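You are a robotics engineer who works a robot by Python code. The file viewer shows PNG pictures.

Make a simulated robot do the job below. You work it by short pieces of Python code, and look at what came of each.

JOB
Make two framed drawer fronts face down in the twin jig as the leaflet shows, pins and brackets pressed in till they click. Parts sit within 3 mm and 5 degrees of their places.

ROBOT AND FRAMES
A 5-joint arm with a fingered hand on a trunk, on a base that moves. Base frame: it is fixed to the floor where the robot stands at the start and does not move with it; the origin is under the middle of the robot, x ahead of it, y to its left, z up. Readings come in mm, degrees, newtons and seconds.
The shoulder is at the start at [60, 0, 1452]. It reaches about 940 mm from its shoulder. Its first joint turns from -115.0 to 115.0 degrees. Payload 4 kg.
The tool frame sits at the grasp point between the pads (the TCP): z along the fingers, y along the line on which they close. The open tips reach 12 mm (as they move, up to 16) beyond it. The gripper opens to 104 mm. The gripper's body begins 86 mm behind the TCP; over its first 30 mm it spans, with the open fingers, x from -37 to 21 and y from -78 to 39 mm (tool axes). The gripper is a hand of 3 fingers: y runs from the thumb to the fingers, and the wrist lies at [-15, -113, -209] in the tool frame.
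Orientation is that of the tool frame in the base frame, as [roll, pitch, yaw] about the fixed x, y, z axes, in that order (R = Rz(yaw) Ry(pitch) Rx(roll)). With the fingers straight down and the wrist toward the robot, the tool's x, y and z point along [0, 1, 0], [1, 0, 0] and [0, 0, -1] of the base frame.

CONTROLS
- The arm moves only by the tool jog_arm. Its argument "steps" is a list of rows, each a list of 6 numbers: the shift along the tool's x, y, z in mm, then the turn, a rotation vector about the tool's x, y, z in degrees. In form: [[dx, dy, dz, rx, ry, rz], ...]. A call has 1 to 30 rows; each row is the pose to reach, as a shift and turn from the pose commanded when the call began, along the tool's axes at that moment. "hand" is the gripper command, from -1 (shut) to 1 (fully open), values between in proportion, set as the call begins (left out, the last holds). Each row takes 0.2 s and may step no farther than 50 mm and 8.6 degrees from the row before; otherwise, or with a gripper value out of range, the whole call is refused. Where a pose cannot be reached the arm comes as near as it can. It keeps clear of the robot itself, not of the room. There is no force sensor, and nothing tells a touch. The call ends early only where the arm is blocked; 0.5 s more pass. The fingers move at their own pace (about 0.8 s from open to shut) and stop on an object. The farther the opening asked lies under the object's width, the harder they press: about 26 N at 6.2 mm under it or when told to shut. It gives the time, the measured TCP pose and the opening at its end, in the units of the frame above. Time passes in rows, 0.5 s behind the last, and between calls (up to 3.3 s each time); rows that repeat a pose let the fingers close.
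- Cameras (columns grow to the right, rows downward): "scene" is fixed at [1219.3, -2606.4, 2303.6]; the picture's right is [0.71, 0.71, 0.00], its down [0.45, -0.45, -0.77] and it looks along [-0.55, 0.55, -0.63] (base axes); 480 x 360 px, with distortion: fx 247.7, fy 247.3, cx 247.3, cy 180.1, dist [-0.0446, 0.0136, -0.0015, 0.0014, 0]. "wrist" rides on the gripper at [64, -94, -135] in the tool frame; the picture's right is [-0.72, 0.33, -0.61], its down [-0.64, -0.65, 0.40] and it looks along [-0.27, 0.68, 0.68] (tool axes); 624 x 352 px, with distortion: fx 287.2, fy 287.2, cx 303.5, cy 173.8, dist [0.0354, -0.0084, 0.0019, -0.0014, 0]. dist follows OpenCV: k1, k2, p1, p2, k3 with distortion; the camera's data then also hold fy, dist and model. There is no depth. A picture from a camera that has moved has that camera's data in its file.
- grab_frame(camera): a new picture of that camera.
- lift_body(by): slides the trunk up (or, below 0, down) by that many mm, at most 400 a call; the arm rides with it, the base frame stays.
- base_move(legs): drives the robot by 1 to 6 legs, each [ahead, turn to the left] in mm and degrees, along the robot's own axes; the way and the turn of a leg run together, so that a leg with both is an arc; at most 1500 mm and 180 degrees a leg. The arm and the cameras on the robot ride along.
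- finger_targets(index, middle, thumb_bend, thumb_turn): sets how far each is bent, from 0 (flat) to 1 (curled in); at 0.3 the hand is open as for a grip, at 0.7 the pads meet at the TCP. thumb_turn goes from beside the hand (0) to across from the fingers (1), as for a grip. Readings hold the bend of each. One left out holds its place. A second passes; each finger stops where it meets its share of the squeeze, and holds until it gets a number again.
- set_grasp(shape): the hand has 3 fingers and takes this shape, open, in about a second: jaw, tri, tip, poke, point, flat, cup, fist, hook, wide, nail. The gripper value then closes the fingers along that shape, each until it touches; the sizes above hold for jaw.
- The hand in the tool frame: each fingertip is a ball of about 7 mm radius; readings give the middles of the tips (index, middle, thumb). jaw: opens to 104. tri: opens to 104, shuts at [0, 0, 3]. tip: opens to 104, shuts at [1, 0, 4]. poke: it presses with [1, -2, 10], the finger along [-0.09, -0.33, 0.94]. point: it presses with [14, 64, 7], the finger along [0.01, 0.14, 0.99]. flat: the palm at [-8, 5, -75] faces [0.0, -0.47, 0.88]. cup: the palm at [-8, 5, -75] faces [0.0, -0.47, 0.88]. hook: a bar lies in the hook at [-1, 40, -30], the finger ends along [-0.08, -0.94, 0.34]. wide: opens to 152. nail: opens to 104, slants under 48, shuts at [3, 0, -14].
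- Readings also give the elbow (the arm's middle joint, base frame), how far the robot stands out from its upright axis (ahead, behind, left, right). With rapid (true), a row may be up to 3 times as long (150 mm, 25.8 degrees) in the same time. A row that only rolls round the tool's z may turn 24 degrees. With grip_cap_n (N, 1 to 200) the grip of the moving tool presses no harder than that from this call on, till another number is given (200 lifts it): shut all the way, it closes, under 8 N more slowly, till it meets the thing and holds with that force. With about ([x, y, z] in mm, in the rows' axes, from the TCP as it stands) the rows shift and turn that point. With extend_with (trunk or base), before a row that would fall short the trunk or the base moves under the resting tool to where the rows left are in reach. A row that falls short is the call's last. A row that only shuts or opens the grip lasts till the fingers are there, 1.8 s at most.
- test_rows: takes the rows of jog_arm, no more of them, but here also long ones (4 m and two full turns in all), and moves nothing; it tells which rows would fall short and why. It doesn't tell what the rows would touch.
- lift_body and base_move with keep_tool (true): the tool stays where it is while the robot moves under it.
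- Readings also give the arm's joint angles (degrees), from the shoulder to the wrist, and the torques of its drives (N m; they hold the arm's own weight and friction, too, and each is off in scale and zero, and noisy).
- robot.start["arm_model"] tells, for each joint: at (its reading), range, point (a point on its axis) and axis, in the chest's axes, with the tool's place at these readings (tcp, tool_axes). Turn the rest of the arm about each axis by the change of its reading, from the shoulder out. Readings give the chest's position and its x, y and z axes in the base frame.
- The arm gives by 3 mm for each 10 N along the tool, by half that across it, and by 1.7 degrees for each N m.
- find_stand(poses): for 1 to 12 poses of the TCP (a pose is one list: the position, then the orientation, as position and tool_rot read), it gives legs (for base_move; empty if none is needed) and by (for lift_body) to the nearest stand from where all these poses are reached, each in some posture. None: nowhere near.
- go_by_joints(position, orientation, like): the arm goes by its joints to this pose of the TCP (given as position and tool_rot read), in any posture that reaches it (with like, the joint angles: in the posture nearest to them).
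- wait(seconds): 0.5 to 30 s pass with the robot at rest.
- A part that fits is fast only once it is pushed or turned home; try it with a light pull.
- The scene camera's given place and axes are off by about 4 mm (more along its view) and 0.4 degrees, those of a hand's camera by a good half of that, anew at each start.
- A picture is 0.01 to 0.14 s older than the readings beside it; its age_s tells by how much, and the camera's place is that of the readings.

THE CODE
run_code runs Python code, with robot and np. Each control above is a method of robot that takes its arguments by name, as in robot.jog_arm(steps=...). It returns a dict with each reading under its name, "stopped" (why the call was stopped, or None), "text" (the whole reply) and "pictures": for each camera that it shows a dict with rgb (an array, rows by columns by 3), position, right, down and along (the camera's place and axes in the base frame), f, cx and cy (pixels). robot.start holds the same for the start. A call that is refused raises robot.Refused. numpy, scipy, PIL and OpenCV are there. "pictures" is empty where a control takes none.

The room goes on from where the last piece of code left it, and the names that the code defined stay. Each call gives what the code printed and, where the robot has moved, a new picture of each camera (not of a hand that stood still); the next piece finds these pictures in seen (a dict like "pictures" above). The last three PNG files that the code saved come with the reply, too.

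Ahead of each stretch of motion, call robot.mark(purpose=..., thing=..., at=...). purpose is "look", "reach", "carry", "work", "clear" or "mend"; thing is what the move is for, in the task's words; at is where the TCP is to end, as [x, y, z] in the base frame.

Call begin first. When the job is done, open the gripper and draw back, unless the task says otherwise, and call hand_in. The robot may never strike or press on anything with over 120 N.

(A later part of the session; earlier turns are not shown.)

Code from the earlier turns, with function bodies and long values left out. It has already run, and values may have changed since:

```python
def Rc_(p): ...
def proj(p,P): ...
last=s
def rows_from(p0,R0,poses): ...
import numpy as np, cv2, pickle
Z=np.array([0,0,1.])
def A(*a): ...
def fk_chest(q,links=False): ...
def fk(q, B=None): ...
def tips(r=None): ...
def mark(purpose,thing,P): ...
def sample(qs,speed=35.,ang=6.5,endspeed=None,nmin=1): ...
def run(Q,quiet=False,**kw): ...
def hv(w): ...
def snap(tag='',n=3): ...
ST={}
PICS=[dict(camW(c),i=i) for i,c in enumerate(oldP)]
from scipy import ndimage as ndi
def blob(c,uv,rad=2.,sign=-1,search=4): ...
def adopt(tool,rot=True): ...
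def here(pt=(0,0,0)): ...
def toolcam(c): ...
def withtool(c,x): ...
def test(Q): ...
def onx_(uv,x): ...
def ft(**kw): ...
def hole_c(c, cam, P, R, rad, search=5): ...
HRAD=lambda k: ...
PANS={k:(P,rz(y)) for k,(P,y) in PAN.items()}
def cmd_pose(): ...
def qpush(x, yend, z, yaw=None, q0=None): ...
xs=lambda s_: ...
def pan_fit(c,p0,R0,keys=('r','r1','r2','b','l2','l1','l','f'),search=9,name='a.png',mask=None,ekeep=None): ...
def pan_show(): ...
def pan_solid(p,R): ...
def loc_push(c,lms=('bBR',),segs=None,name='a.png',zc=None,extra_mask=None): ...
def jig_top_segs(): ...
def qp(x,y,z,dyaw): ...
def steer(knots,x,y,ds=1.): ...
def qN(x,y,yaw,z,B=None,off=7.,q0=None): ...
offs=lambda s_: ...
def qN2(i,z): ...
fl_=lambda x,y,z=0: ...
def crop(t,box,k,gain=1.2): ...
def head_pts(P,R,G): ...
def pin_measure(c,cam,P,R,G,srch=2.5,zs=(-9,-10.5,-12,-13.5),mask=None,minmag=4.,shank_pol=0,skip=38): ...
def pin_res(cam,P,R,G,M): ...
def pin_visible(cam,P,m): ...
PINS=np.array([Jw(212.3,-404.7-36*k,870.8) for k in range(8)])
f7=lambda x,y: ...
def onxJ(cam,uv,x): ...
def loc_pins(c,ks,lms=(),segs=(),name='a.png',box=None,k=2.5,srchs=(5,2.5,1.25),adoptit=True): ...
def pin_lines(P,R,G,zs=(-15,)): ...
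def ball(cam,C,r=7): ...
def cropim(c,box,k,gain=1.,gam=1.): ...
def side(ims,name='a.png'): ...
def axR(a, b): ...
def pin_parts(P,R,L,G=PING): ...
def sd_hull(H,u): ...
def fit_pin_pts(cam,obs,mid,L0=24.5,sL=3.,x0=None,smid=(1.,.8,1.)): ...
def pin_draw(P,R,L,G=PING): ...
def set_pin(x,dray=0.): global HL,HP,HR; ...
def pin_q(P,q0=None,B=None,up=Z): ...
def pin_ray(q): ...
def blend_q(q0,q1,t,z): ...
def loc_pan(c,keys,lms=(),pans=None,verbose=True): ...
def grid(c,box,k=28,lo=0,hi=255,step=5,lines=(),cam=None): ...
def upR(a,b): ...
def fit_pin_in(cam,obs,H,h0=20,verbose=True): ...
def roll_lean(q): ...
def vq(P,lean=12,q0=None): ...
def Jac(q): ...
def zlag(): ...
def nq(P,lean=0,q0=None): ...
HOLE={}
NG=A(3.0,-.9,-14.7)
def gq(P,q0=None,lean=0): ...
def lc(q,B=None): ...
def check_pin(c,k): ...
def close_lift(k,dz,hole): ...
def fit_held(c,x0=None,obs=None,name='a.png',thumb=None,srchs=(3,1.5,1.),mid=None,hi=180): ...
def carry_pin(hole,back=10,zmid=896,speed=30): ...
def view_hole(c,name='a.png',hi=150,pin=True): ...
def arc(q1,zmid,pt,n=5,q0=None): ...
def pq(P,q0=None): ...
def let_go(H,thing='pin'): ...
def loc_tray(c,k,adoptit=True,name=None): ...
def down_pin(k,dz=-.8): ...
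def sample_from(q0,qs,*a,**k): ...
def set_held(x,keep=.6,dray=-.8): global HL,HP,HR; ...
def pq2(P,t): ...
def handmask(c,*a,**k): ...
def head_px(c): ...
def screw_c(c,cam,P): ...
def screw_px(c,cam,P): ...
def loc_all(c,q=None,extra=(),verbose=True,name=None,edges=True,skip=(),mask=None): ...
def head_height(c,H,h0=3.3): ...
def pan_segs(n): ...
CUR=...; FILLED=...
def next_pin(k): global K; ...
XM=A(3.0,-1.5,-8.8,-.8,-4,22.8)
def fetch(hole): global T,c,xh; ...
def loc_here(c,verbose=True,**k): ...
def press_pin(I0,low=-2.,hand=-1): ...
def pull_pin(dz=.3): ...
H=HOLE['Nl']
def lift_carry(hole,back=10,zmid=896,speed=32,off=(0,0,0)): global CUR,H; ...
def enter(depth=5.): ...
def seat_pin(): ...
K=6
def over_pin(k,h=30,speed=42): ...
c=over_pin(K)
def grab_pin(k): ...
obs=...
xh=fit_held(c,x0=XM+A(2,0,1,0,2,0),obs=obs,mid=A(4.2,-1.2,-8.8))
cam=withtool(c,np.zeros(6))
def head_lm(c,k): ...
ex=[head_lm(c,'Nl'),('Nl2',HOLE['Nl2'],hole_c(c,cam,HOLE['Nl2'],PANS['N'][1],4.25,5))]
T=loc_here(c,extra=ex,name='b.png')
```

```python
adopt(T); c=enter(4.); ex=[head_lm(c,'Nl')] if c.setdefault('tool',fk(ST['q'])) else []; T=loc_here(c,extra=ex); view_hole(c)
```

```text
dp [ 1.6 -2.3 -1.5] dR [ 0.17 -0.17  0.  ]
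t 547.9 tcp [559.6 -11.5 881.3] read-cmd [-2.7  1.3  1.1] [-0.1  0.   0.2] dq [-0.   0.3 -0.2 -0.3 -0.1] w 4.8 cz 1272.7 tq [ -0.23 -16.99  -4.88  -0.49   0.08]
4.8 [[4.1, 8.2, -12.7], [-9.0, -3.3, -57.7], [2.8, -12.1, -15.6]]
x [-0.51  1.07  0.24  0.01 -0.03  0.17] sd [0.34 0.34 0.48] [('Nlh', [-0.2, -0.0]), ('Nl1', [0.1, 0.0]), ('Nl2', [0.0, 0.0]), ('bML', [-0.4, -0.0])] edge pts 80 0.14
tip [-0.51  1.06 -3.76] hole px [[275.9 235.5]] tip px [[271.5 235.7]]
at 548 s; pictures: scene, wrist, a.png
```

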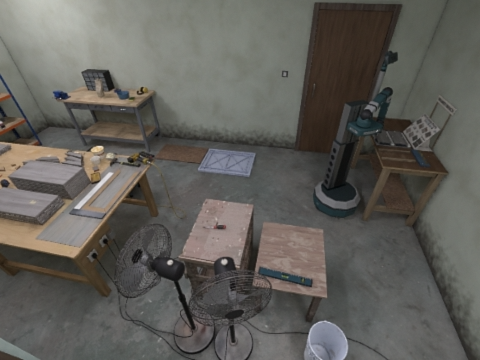

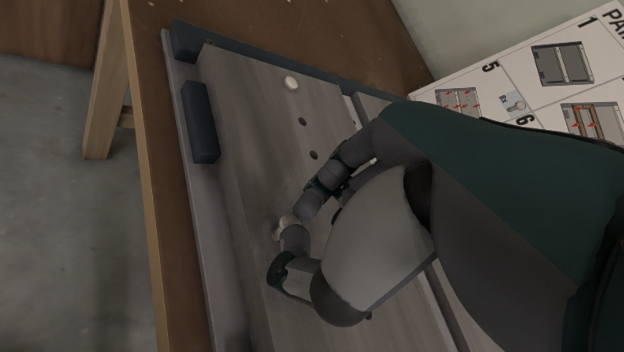

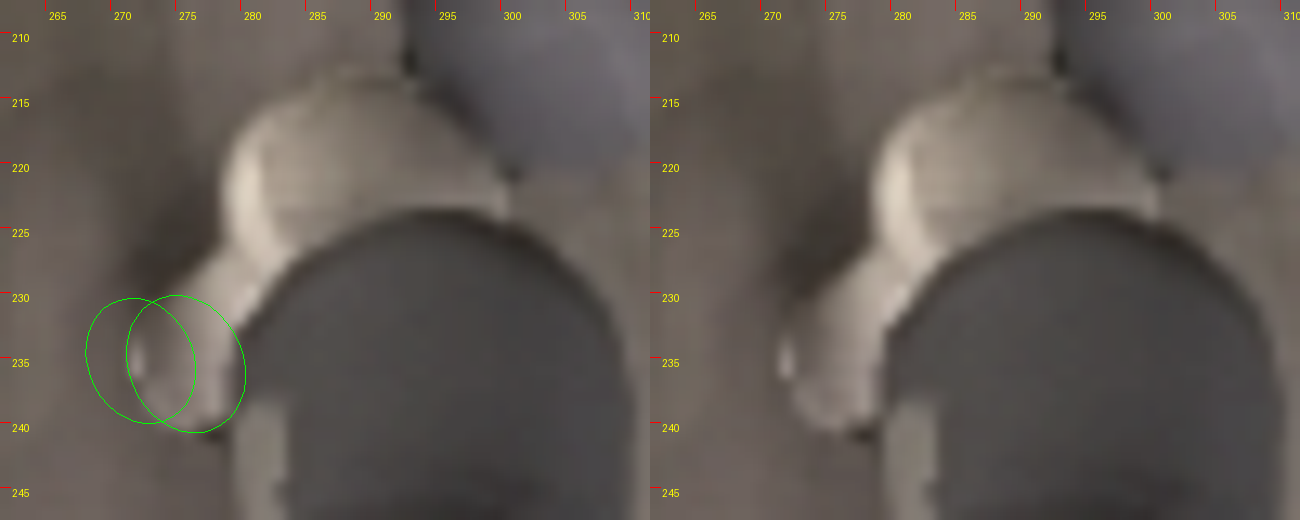

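```python
ST['dp']=ST['dp']+A(-.3,.8,0)
_lh=loc_here
def loc_here(c,verbose=True,extra=(),**k):
    # after a hard press the arm lags: start from the reading
    c['tool']=fk(ST['q']); ex=list(extra); cam=withtool(c,np.zeros(6)); m=ndi.binary_dilation(handmask(c),iterations=10)
    for kk in FILLED:
        if len(kk)!=2 or kk==CUR or any(e[0]==kk+'h' for e in ex): continue
        Q_=Rc_(cam)@(HOLE[kk]-cam['position'])
        if Q_[2]<30 or np.hypot(*Q_[:2])>1.2*Q_[2]: continue
        a=proj(cam,HOLE[kk])[0]
        if 20<a[0]<604 and 20<a[1]<332 and not m[int(a[1]),int(a[0])]:
            e=head_lm(c,kk)
            if e[2] is not None: ex.append(('h'+kk,e[1],e[2]))
    return _lh(c,verbose,extra=ex,**k)
I0=seat_pin(); c=press_pin(I0,hand=hv(2.5))
```

```text
t 548.5 tcp [562.  -11.2 872.3] read-cmd [-0.3  1.5  0.4] [-0.1 -0.1  0.2] dq [ 0.  -0.   0.  -0.2 -0.2] w 5.1 cz 1272.7 tq [ -0.26 -14.62  -3.76  -0.1    0.04]
t 550.1 tcp [558.6 -11.4 876.8] read-cmd [-1.3  0.8 -1.9] [-0.1  0.1 -0.1] dq [ 0.1  0.4 -0.2 -0.3 -0. ] w 19.9 cz 1272.7 tq [ -0.26 -17.68  -4.88  -0.37   0.03]
NG rel hole [ 0.4 -0.1 21.9] head [-0.16  0.62 11.33]
t 553.0 tcp [559.7 -11.  862.1] read-cmd [-1.7  0.5  7.9] [ 0.4 -0.  -0.1] dq [-0.1 -1.   0.4  0.1  0.2] w 5.9 cz 1271.6 tq [-1.45 -7.32 -1.47  1.47  0.  ]
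[[3.7, 6.1, -17.2], [-9.4, -3.6, -52.0], [1.5, -9.6, -18.2]]
tips over panel [array([5. , 6.8, 9.9]), array([-3.4, -6.7, 10.8])]
t 554.1 tcp [560.3 -10.7 868.4] read-cmd [ 0.3  1.5 -2.3] [-0.2  0.1  0. ] dq [-0.   0.3 -0.3 -0.2 -0. ] w 2.1 cz 1272.4 tq [  0.06 -18.07  -3.92  -0.41   0.06]
t 555.7 tcp [560.6  -9.8 862.3] read-cmd [ 0.7  2.3 -1.2] [-0.1  0.1  0. ] dq [-0.   0.2 -0.2 -0.2  0.1] w 22.4 cz 1272.5 tq [ -0.39 -16.67  -4.08  -0.26   0.07]
x [ 0.25  0.34  0.37  0.09 -0.08 -0.06] sd [0.47 0.51 0.56] [('hNl', [-0.2, 0.0]), ('Nl1', [0.0, -0.0])] edge pts 69 0.11
NG rel hole [0.2 0.3 7.7] head [0.01 0.15 3.01]
at 556 s; pictures: scene, wrist, a.png, b.png
```

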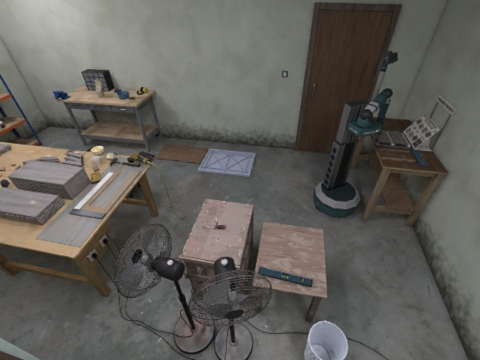

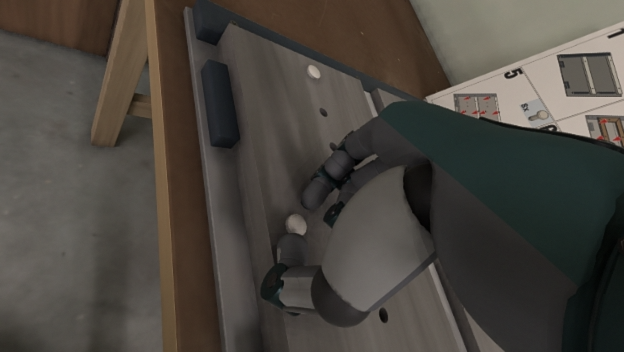

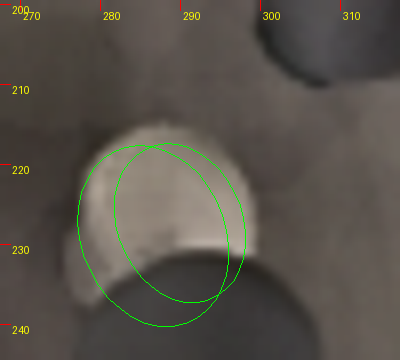

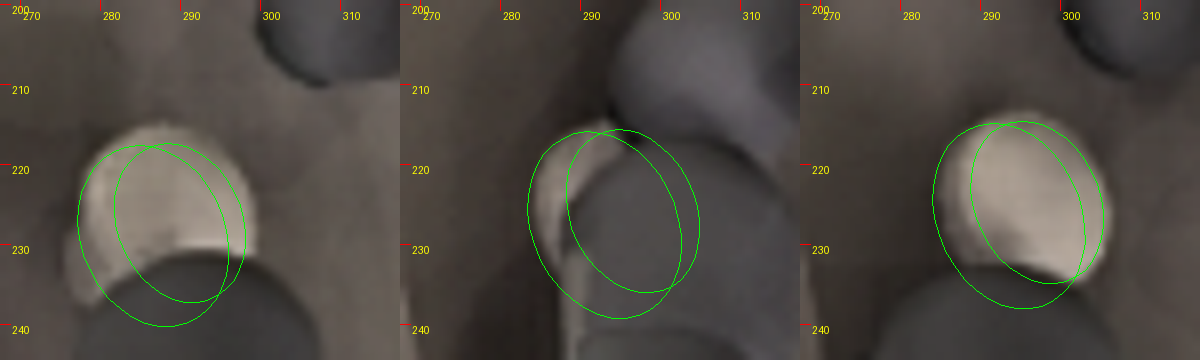

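```python
c=pull_pin(.5); c=next_pin(7)
```

```text
t 556.6 tcp [560.2  -9.8 864.6] read-cmd [0.3 2.3 1.6] [ 0.3  0.  -0.1] dq [-0.   0.1 -0.3 -0.3  0.1] w 8.7 cz 1272.6 tq [ -1.2  -13.36  -1.12   0.8    0.08]
t 557.6 tcp [559.4 -12.  864.3] read-cmd [-0.5  0.1 -3. ] [-0.2  0.1 -0.1] dq [-0.   0.5 -0.3 -0.2 -0. ] w 6.9 cz 1272.5 tq [ -0.03 -17.1   -3.33  -0.09   0.04]
pinch width 8.7 -> 6.9 rose -0.3 of 4.3 [[4.1, 9.5, -12.9], [-8.8, -2.8, -55.9], [2.6, -13.2, -15.6]]
head [-0.06 -0.02  2.07]
t 559.0 tcp [558.9 -10.9 881.4] read-cmd [-1.   1.3 -0.8] [-0.2  0.1 -0.1] dq [-0.   0.3 -0.  -0.3  0.1] w 23.5 cz 1272.5 tq [  0.28 -17.41  -4.39  -0.52   0.02]
17 rows, leaflet 126
t 562.8 tcp [ 907.1 -513.4  889. ] read-cmd [-1.6  2.1 -1.4] [-0.1  0.4  0.2] dq [-0.1  0.5 -0.8  0.6 -0.2] w 23.5 cz 1272.5 tq [  0.14 -22.21  -7.61  -0.49   0.02]
x [ 1.11  0.63 -0.91 -0.1   0.09  0.16] sd [0.24 0.18 0.36] pins [(7, 12, np.float64(0.18))] [('T4', array([-0.1,  0. ])), ('T5', array([ 0. , -0.1])), ('T6', array([ 0.2, -0.2]))]
dp [ 3.1 -1.2 -3.1] dR [-0.1   0.09  0.16]
at 563 s; pictures: scene, wrist, a.png, b.png
```

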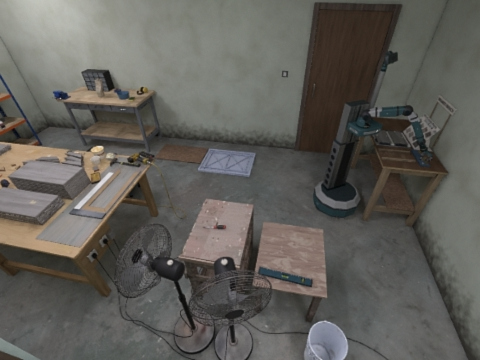

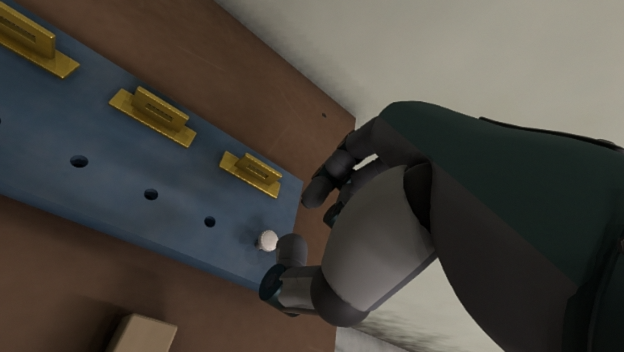

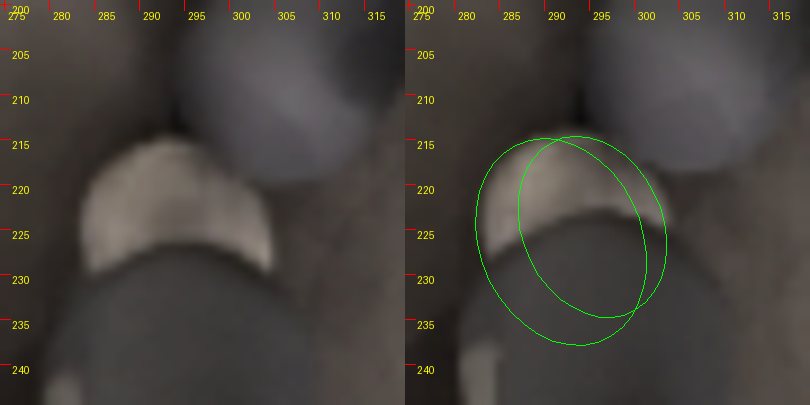

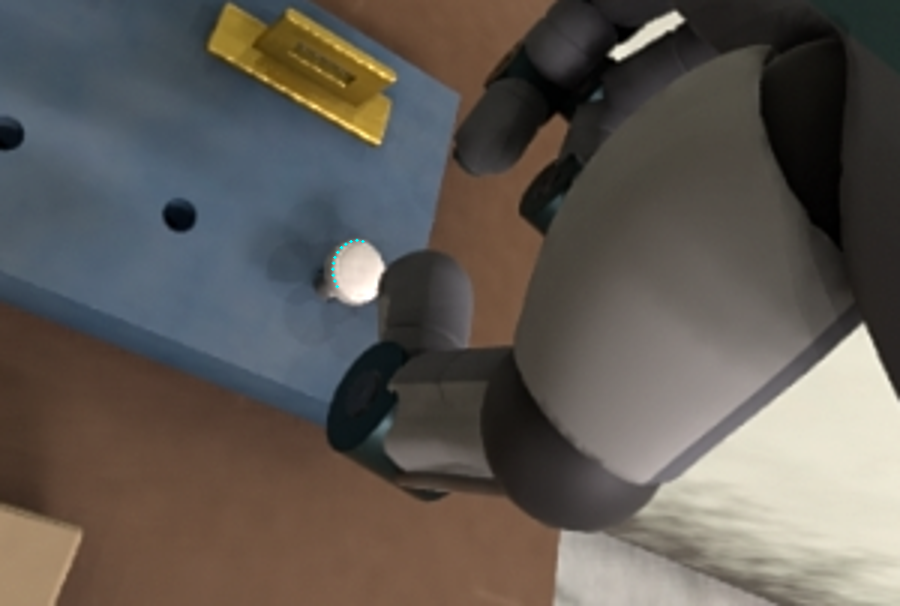

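```python
def grab_pin(k):
    c=down_pin(k,-.2); u=head_px(c); ct=toolcam(c)
    print('head px',np.round(u,1))
    I0=grid(c,(265,190,335,255),7,5,200,step=10,lines=pin_draw(NG+A(-.6,0,4.3),axR(0,0),23)[:2],cam=ct)
    assert u is not None and abs(u[0]-297)<4 and abs(u[1]-225.5)<3.5
    run([ST['q'].copy()],hand=-1,grip_cap_n=6); print(last['gripper_width'],tips().tolist())
    c1=snap('pin%d closed'%k,4); side([I0,grid(c1,(265,190,335,255),7,5,200,step=10)]); return c1
ST['dp']=ST['dp']*.7+A(2,-1.5,-2.5)*.3
fetch('Nr')
```

```text
t 563.8 tcp [ 906.6 -515.6  860.2] read-cmd [-2.1 -0.1  0. ] [ 0.1 -0.1 -0.1] dq [-0.1  0.3 -0.3 -0.2  0. ] w 23.5 cz 1272.5 tq [ -0.02 -21.84  -7.76  -0.53   0.  ]
head px [298.2 227.1]
t 565.5 tcp [ 907.2 -516.5  860.8] read-cmd [-1.5 -0.9  0.6] [ 0.1 -0.2 -0.1] dq [-0.1  0.3 -0.3 -0.2  0. ] w 5.5 cz 1272.5 tq [ -0.31 -21.51  -7.09  -0.23   0.09]
5.5 [[4.3, 9.1, -13.4], [-8.5, -2.4, -53.0], [3.1, -12.4, -14.2]]
19 rows, leaflet 128 q [-92.  50. 128. -33.   1.]
t 569.7 tcp [ 608.2 -142.1  892.4] read-cmd [-3.4  0.  -0. ] [-0.2  0.1 -0.1] dq [ 0.   0.2 -0.2  0.2 -0.1] w 5.0 cz 1272.5 tq [ -0.35 -15.81  -3.92  -0.37   0.12]
5.0 [[4.3, 9.1, -13.4], [-7.8, -2.0, -58.8], [3.1, -12.4, -14.2]]
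x [-1.46 -1.11  0.68  0.15 -0.05 -0.03] sd [0.12 0.11 0.29] [('hFf', [-0.3, -0.2]), ('hNf', [-0.5, 0.0]), ('hNb', [-0.0, 0.3]), ('hFb', [-0.2, 0.2]), ('Fl2', [-0.1, -0.0]), ('Nr2', [-0.0, 0.1]), ('Nr1', [0.0, -0.0])] edge pts 121 0.12
head [ 4.1  -1.86 -7.95] a,b [-2.7 -1.9] L 22.8 tip [ 3.03 -1.13 14.79] [[273.1 235.9]] n {'h': 18, 's': 10} rms 1.54
tip [-8.33 -1.39  8.14] hole px [[275.6 232.4]] tip px [[273.1 235.9]]
at 570 s; pictures: scene, wrist, c.png, a.png, b.png
```

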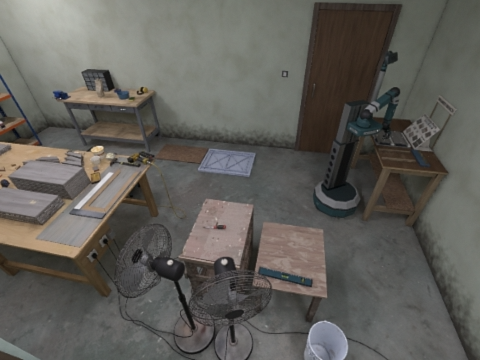

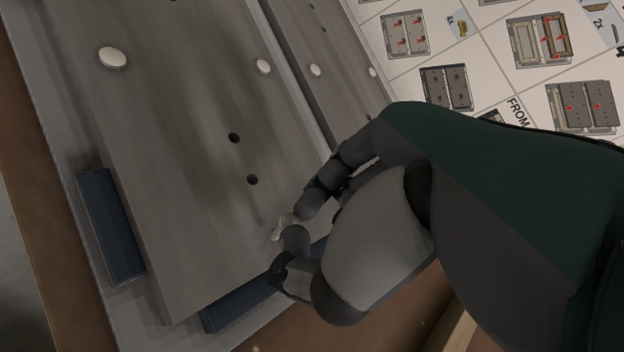

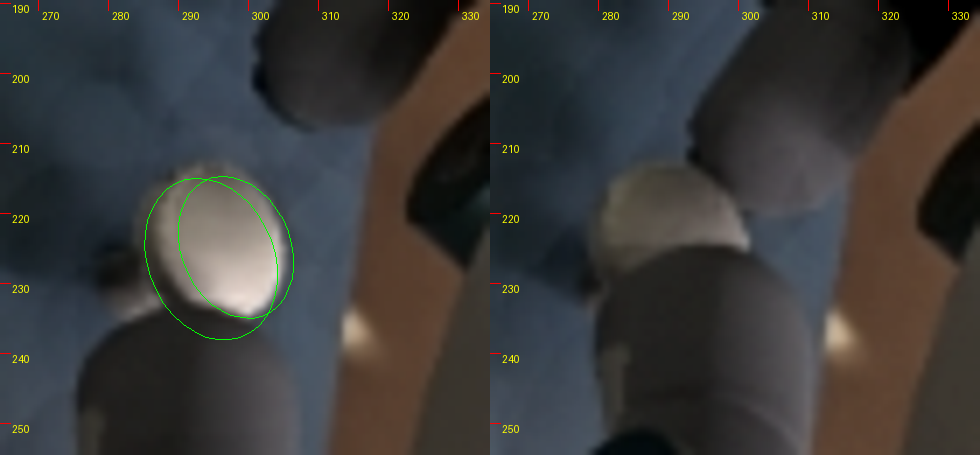

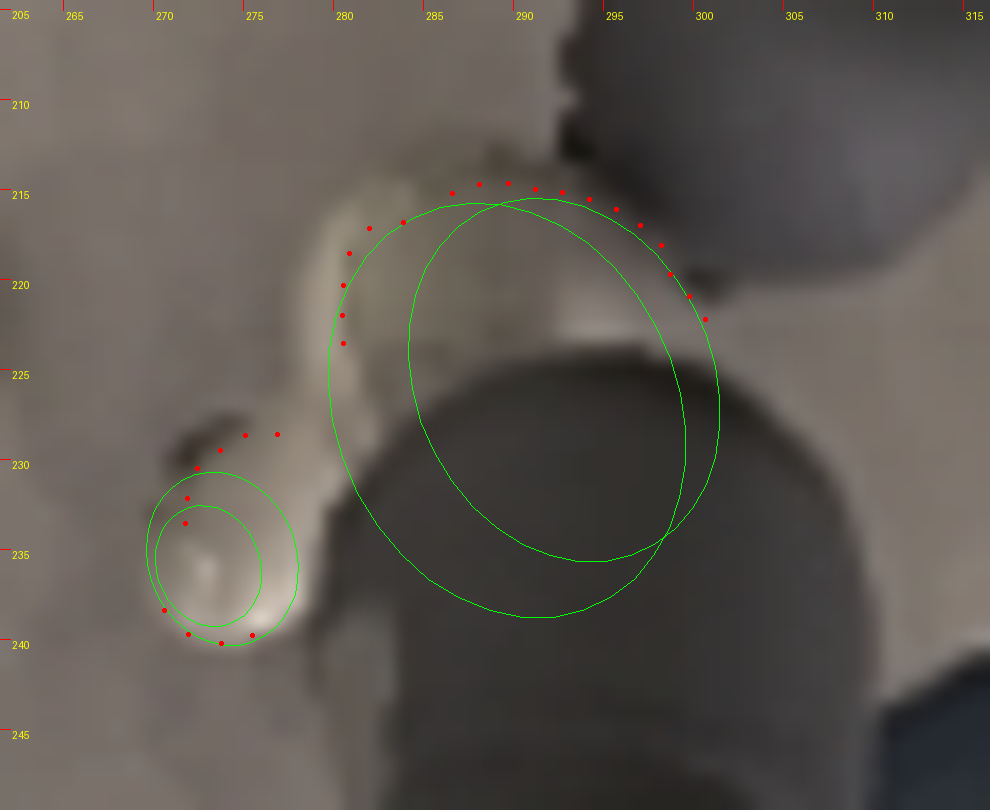

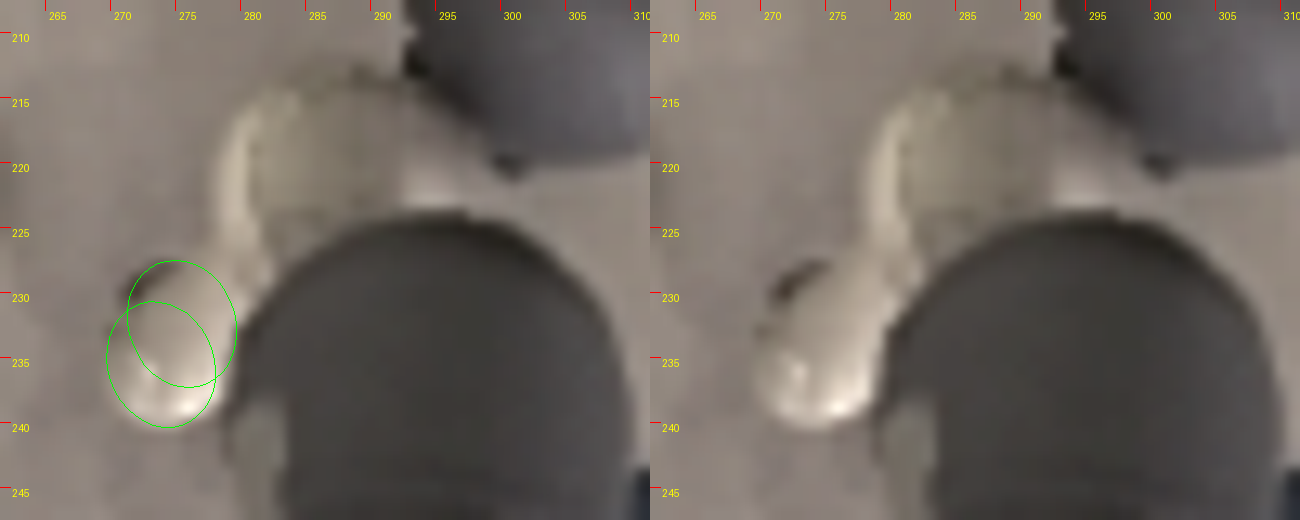

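```python
obs={'h':[(277.8,222),(278.4,218.5),(280.5,215),(284,213),(288.5,212.4),(278.2,225.5),(299.5,222.5)],'t':[(280.7,222),(281.3,218)],'s':[(269.4,234),(269.6,236.5),(270.6,238.7),(272.5,240.2),(275.5,240),(277.8,238.8),(272.3,230.7),(275,228.5)]}
xh=fit_held(c,x0=XM+A(2,0,1,-4,2,0),obs=obs,mid=A(4.4,-1.2,-8.6),name='b.png'); set_held(xh,.7)
adopt(T); c=enter(4.5); T=loc_here(c); view_hole(c)
```

```text
head [ 5.86 -0.97 -7.83] a,b [-6.9  1.6] L 22.6 tip [ 3.16 -1.59 14.57] [[272.8 236.3]] n {'h': 7, 't': 2, 's': 8} rms 1.06
dp [ 1.3 -2.4 -2.2] dR [0.05 0.03 0.13]
t 571.0 tcp [ 617.7 -142.   879.8] read-cmd [-0.7  1.5 -0.2] [-0.2  0.   0.1] dq [-0.   0.2 -0.1 -0.1 -0.2] w 5.0 cz 1272.5 tq [ -0.02 -16.01  -3.02  -0.48   0.05]
5.0 [[4.5, 7.6, -12.2], [-7.8, -2.0, -58.8], [3.1, -12.4, -14.2]]
x [ 0.37  0.74 -0.05 -0.01 -0.37  0.08] sd [0.11 0.09 0.25] [('hFf', [-0.5, -0.4]), ('hNf', [3.5, 0.8]), ('hNb', [-0.0, 0.5]), ('hFb', [-3.1, 1.7]), ('Fl2', [-0.0, -0.1]), ('Fr2', [-0.1, 0.0]), ('Nr2', [0.0, -0.1]), ('Nr1', [0.0, -0.1])] edge pts 123 0.15
tip [ 0.46  0.73 -4.58] hole px [[276.6 235.3]] tip px [[272.8 236.3]]
at 571 s; pictures: scene, wrist, b.png, a.png
```

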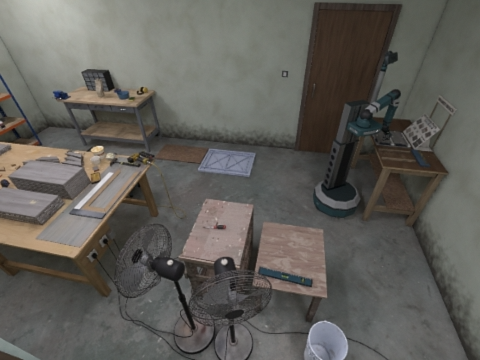

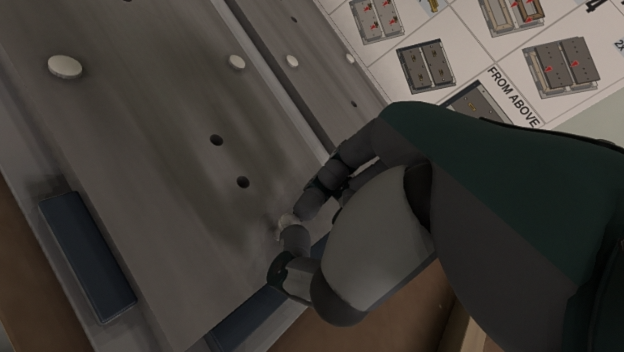

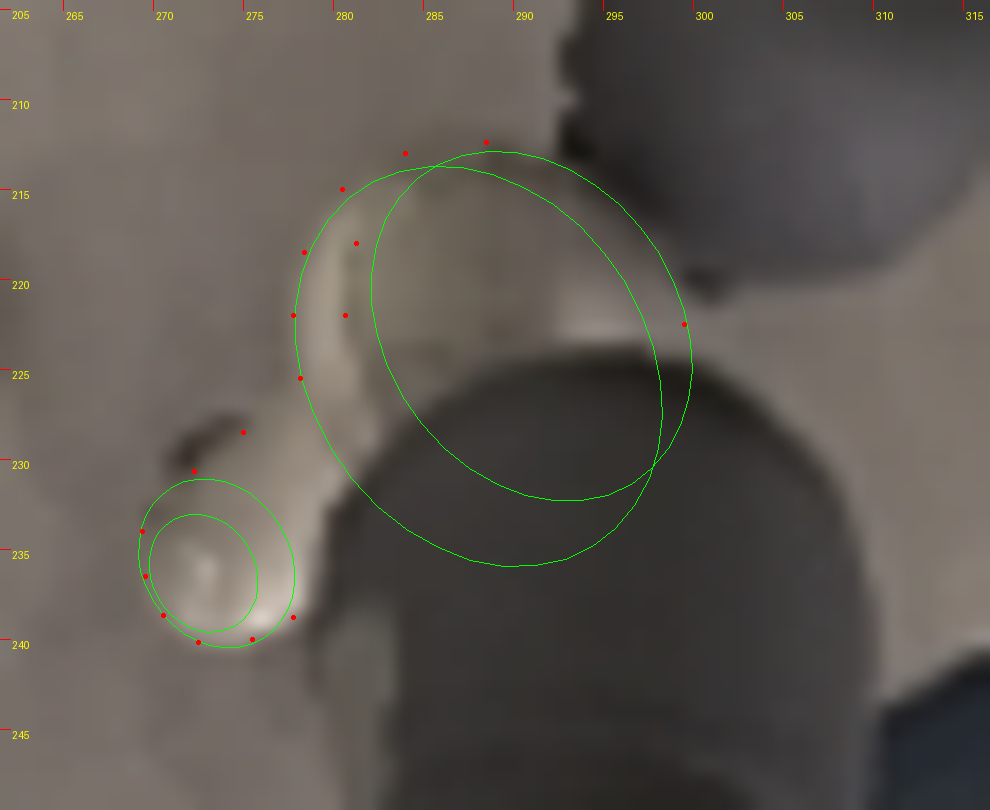

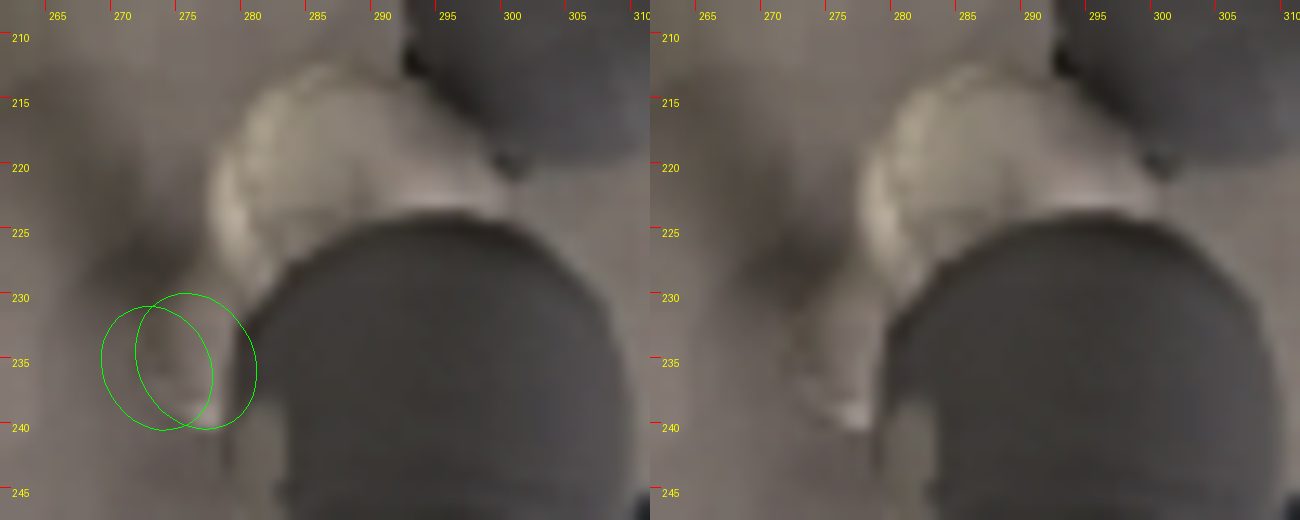

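```python
ST['dp']=ST['dp']+A(.3,.5,0)
r=test([pin_q(H-Z*12.3),gq(H+Z*22),pq2(H-Z*2,.8)]); assert 'every row' in r['text']
I0=seat_pin(); c=press_pin(I0,hand=hv(2.5))
```

```text
every row is in reach
fingertips at the last pose, as now bent (base frame): [[590.0, 236.0, 867.0], [597.0, 223.0, 913.0], [583.0, 216.0, 869.0]]
t 571.9 tcp [ 617.8 -142.5  873.3] read-cmd [-0.7  1.   1.1] [-0.2 -0.1  0.1] dq [ 0.   0.  -0.2  0.  -0.3] w 5.5 cz 1272.5 tq [ -0.49 -13.86  -2.45  -0.04   0.05]
t 573.5 tcp [ 616.  -140.9  878. ] read-cmd [-1.3  1.2 -0.7] [ 0.  -0.2 -0.3] dq [ 0.1  0.5 -0.1 -0.5  0. ] w 20.5 cz 1272.5 tq [ -0.09 -16.41  -3.06  -0.37   0.1 ]
NG rel hole [ 1.2  0.  21. ] head [-0.13  1.14 11.91]
t 576.4 tcp [ 618.2 -138.8  862.7] read-cmd [-0.7  3.1  8.5] [ 0.4 -0.4 -0.3] dq [-0.1 -0.9  0.4  0.1  0.2] w 5.6 cz 1271.7 tq [-0.93 -7.41  0.04  1.54 -0.09]
[[4.9, 5.0, -17.3], [-9.1, -2.9, -50.6], [2.0, -6.5, -18.6]]
tips over panel [array([7.6, 7.1, 7.8]), array([-0.3, -1.9,  9. ])]
t 577.5 tcp [ 615.7 -140.5  868.8] read-cmd [-1.6  1.6 -1.9] [ 0.2 -0.2 -0.3] dq [-0.   0.4 -0.2 -0.5  0.1] w 1.8 cz 1271.6 tq [  0.04 -16.04  -3.57  -0.37   0.04]
t 579.1 tcp [ 615.7 -139.5  863.6] read-cmd [-1.5  2.6  0.1] [ 0.2 -0.2 -0.3] dq [-0.   0.3 -0.3 -0.2  0.1] w 21.7 cz 1271.7 tq [  0.05 -16.13  -3.01  -0.41   0.06]
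x [ 0.39  0.91  0.67  0.25 -0.4  -0.13] sd [0.13 0.09 0.25] [('hFf', [-0.5, -0.2]), ('hNb', [-0.2, 0.5]), ('hFb', [-3.7, 1.5]), ('Fl2', [0.0, -0.1]), ('Nr2', [0.1, 0.1]), ('Nr1', [0.1, -0.0])] edge pts 114 0.09
NG rel hole [0.3 0.9 8. ] head [ 0.08 -0.01  2.91]
at 579 s; pictures: scene, wrist, a.png, b.png
```

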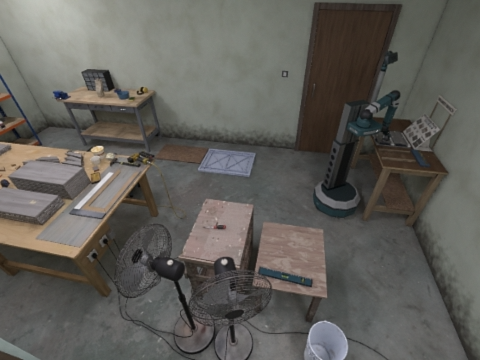

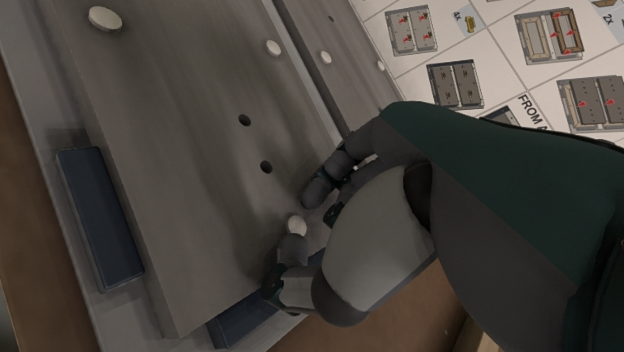

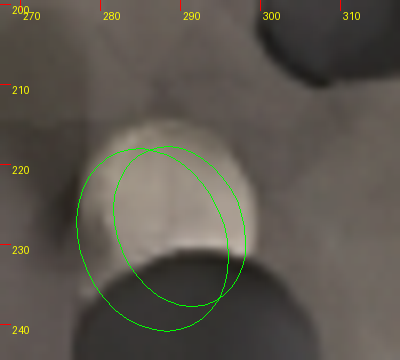

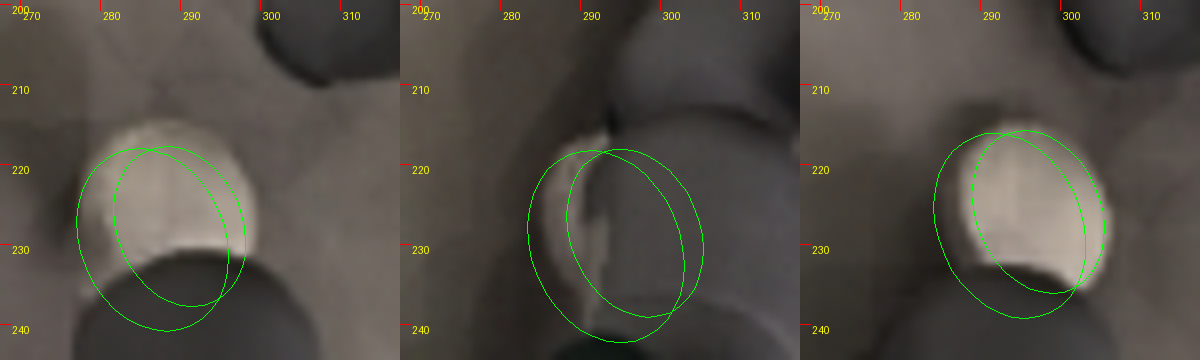

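```python
c=pull_pin(.5); FILLED.add(CUR); let_go(H); c=snap('done '+CUR,8); T=loc_here(c); print(head_height(c,H))
```

```text
t 580.8 tcp [ 615.8 -139.8  863.5] read-cmd [-1.5  2.3  0.5] [ 0.2 -0.2 -0.3] dq [-0.   0.2 -0.1 -0.3  0.1] w 7.3 cz 1271.7 tq [  0.03 -14.76  -1.28   0.31  -0.03]
t 581.6 tcp [ 617.2 -140.2  866.8] read-cmd [-0.   1.9 -0.5] [ 0.1 -0.2 -0.3] dq [-0.   0.5 -0.2 -0.3  0.2] w 5.9 cz 1271.7 tq [ -0.37 -15.85  -0.96   0.21   0.04]
pinch width 7.3 -> 5.9 rose 3.3 of 4.3 [[4.3, 9.7, -13.2], [-9.1, -3.4, -56.4], [2.9, -11.4, -16.2]]
head [-0.1   0.52  2.7 ]
Traceback (most recent call last):
  File "code348", line 1, in <module>
    c=pull_pin(.5); FILLED.add(CUR); let_go(H); c=snap('done '+CUR,8); T=loc_here(c); print(head_height(c,H))
  File "code326", line 8, in pull_pin
    assert rose<2.2 and last['gripper_width']>4, 'check the pull'
           ^^^^^^^^^^^^^^^^^^^^^^^^^^^^^^^^^^^^
AssertionError: check the pull
at 582 s; pictures: scene, wrist, a.png
```

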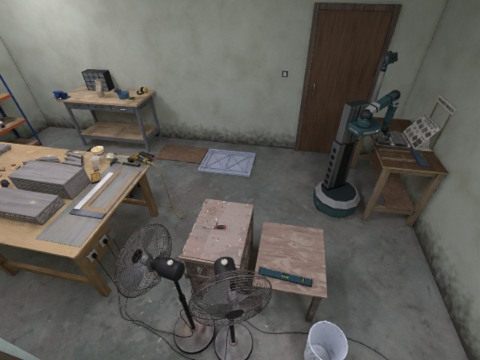

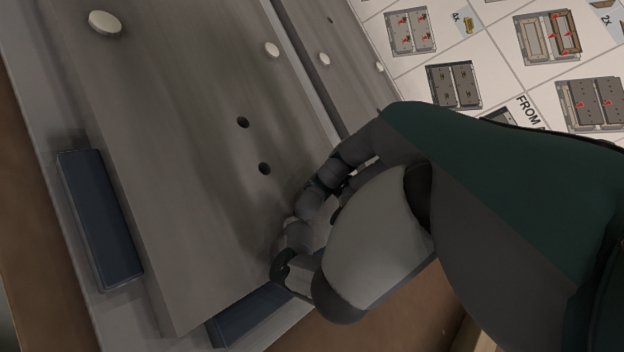

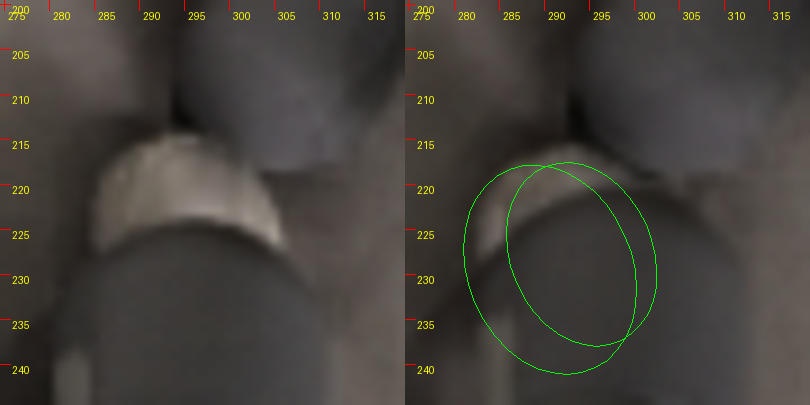

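```python
mark('clear','pin',H+Z*10); G=here(NG); G[2]=H[2]
run([gq(G+Z*10.5),gq(G+Z*16),gq(G+Z*26)],hand=hv(23),grip_cap_n=200)
c=snap('done Nr',10); T=loc_here(c); print(head_height(c,H)); cam=withtool(c,np.zeros(6))
grid(c,(255,208,299,252),18,15,170,lines=pin_draw(H+Z*3.,np.eye(3),23)[:2],cam=cam).save('a.png')
```

```text
t 583.3 tcp [ 615.6 -140.9  882.5] read-cmd [-1.6  1.2  0.3] [ 0.2 -0.2 -0.3] dq [ 0.1  0.3 -0.1 -0.4  0. ] w 23.2 cz 1271.7 tq [ -0.12 -15.64  -3.13  -0.37   0.07]
x [ 0.24 -0.11  0.23  0.18 -0.52 -0.18] sd [0.12 0.1  0.27] [('hFf', [-0.5, -0.5]), ('hNf', [2.0, 0.6]), ('hNb', [-0.3, 0.3]), ('hFb', [-3.8, 1.0]), ('Fl2', [0.0, -0.1]), ('Nr2', [0.1, -0.1]), ('Nr1', [-0.0, -0.1])] edge pts 122 0.15
[ 0.02 -0.05  3.13]
at 583 s; pictures: scene, wrist, a.png
```

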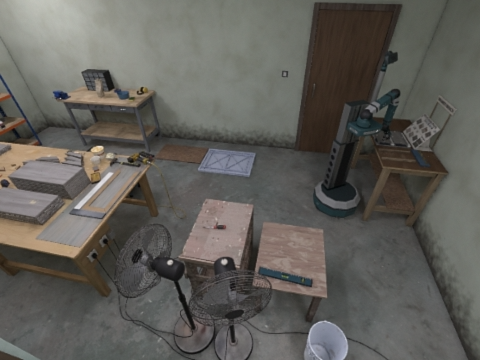

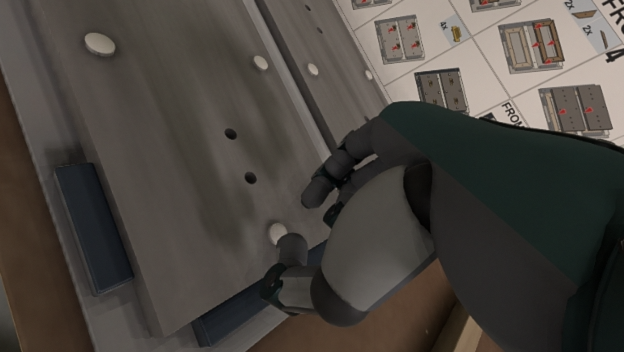

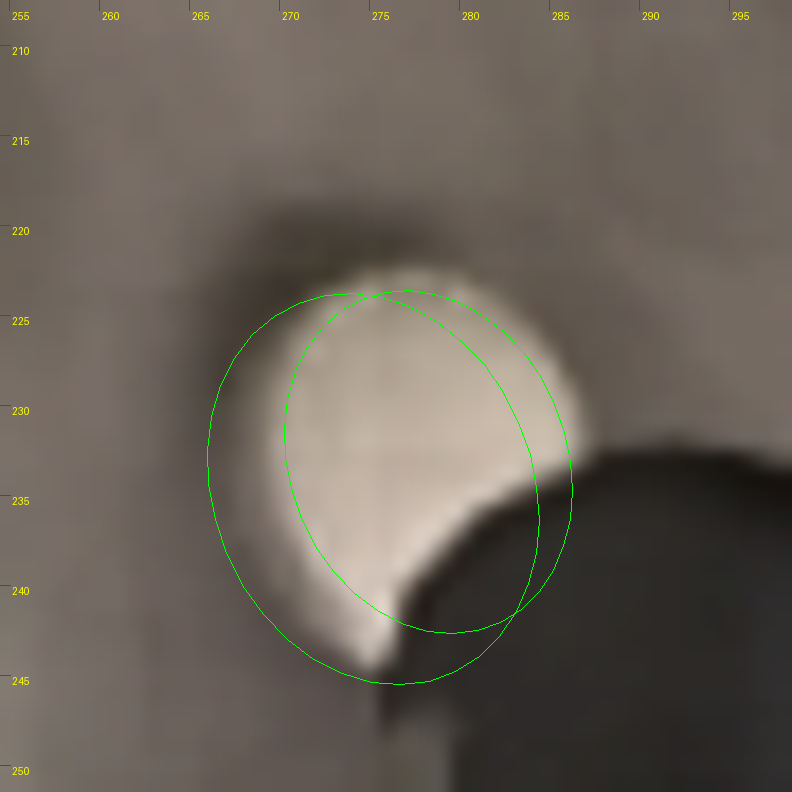

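```python
FILLED.add(CUR)
def pic(t): return [z for z in PICS if z['tag']==t][-1]
a=cropim(pic('pin0_open'),(250,0,430,150),5,1.3)
b=cropim(pic('hover Fb'),(255,0,470,160),4,1.3)
side([a,b],'a.png')
side([cropim(pic('over pin5'),(0,0,120,85),6,1.4),cropim(pic('over pin7'),(100,75,205,160),6,1.4)],'b.png')
side([cropim(pic('over pin1'),(235,150,310,220),8,1.3),cropim(pic('over pin2'),(385,285,455,350),8,1.3)],'c.png')
```

```text
at 583 s; pictures: a.png, b.png, c.png
```

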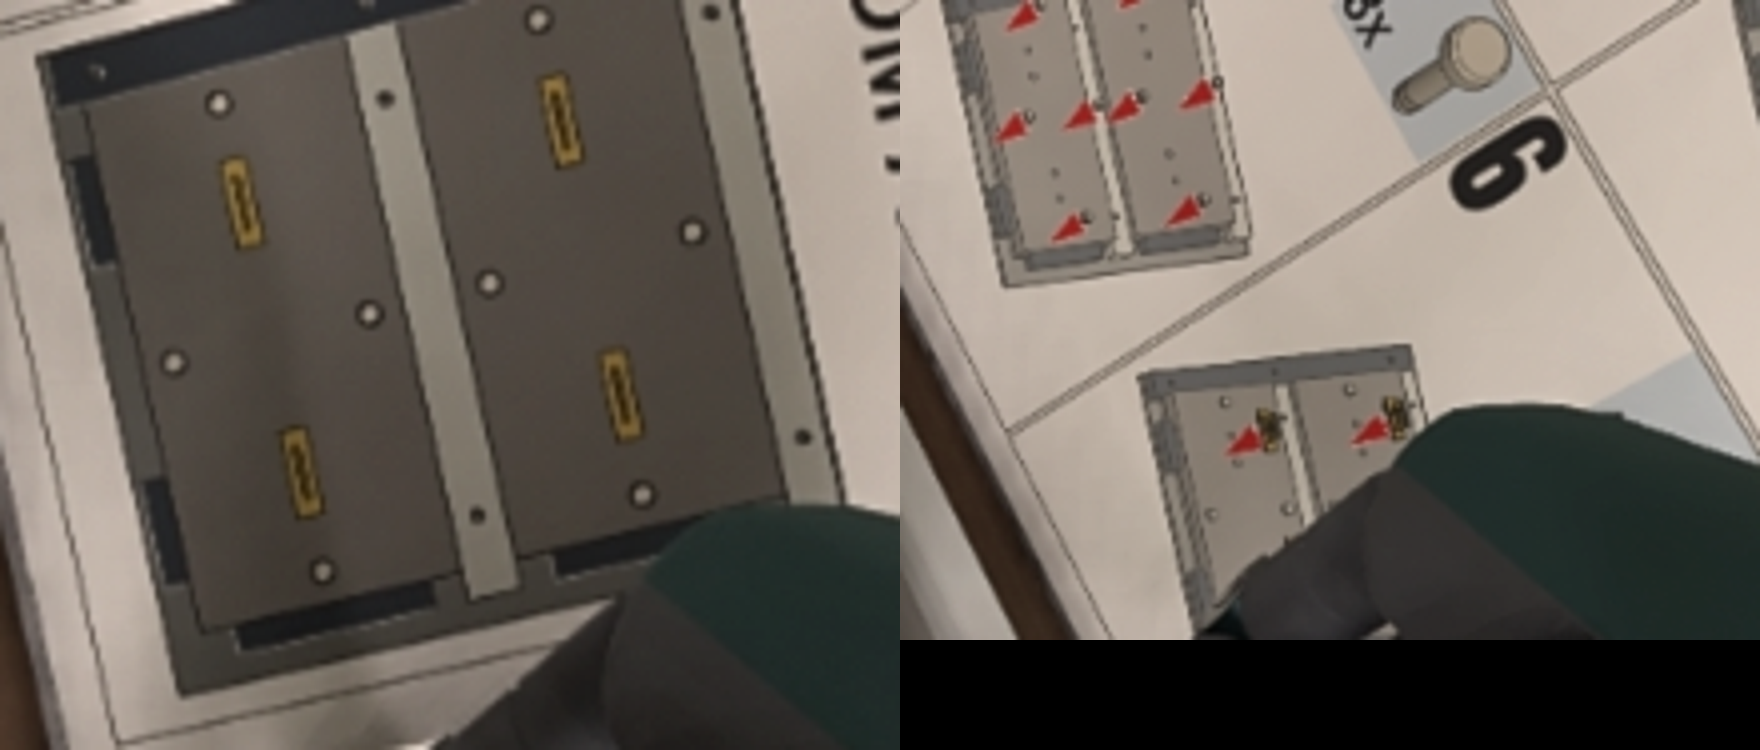

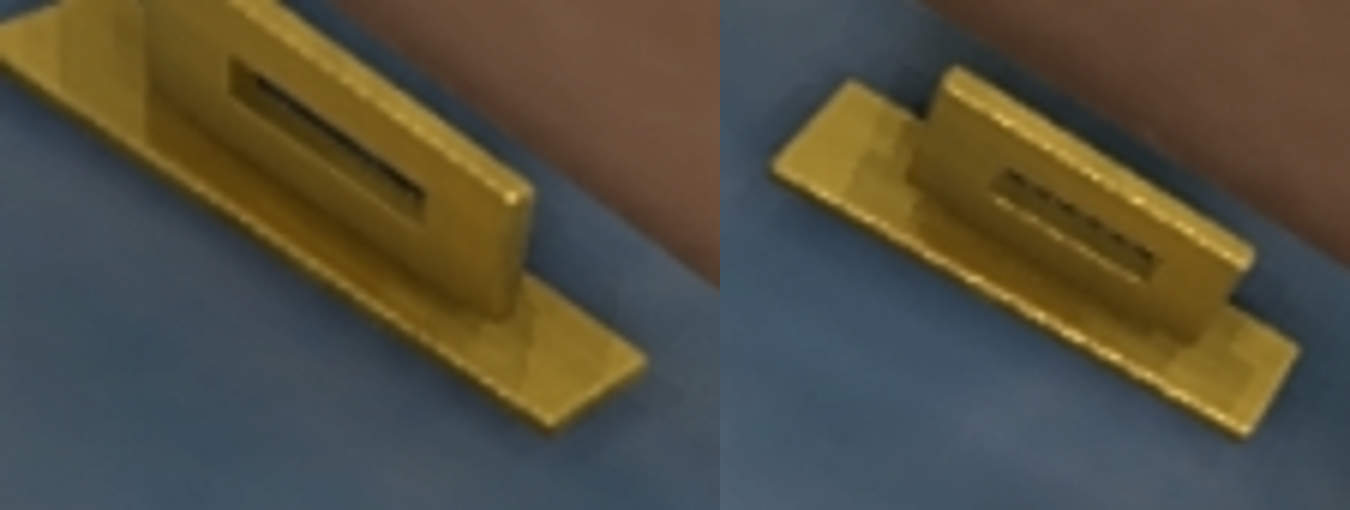

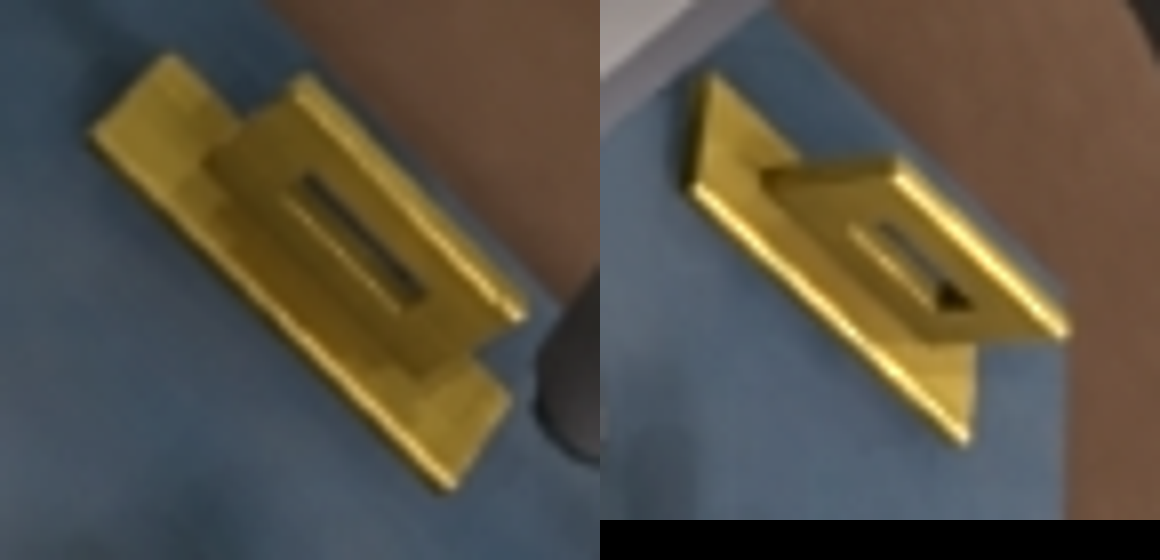

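```python
from skimage import measure as _m
```

```text
Traceback (most recent call last):
  File "code351", line 1, in <module>
    from skimage import measure as _m
ModuleNotFoundError: No module named 'skimage'
at 583 s; pictures: none, as the robot has not moved
```

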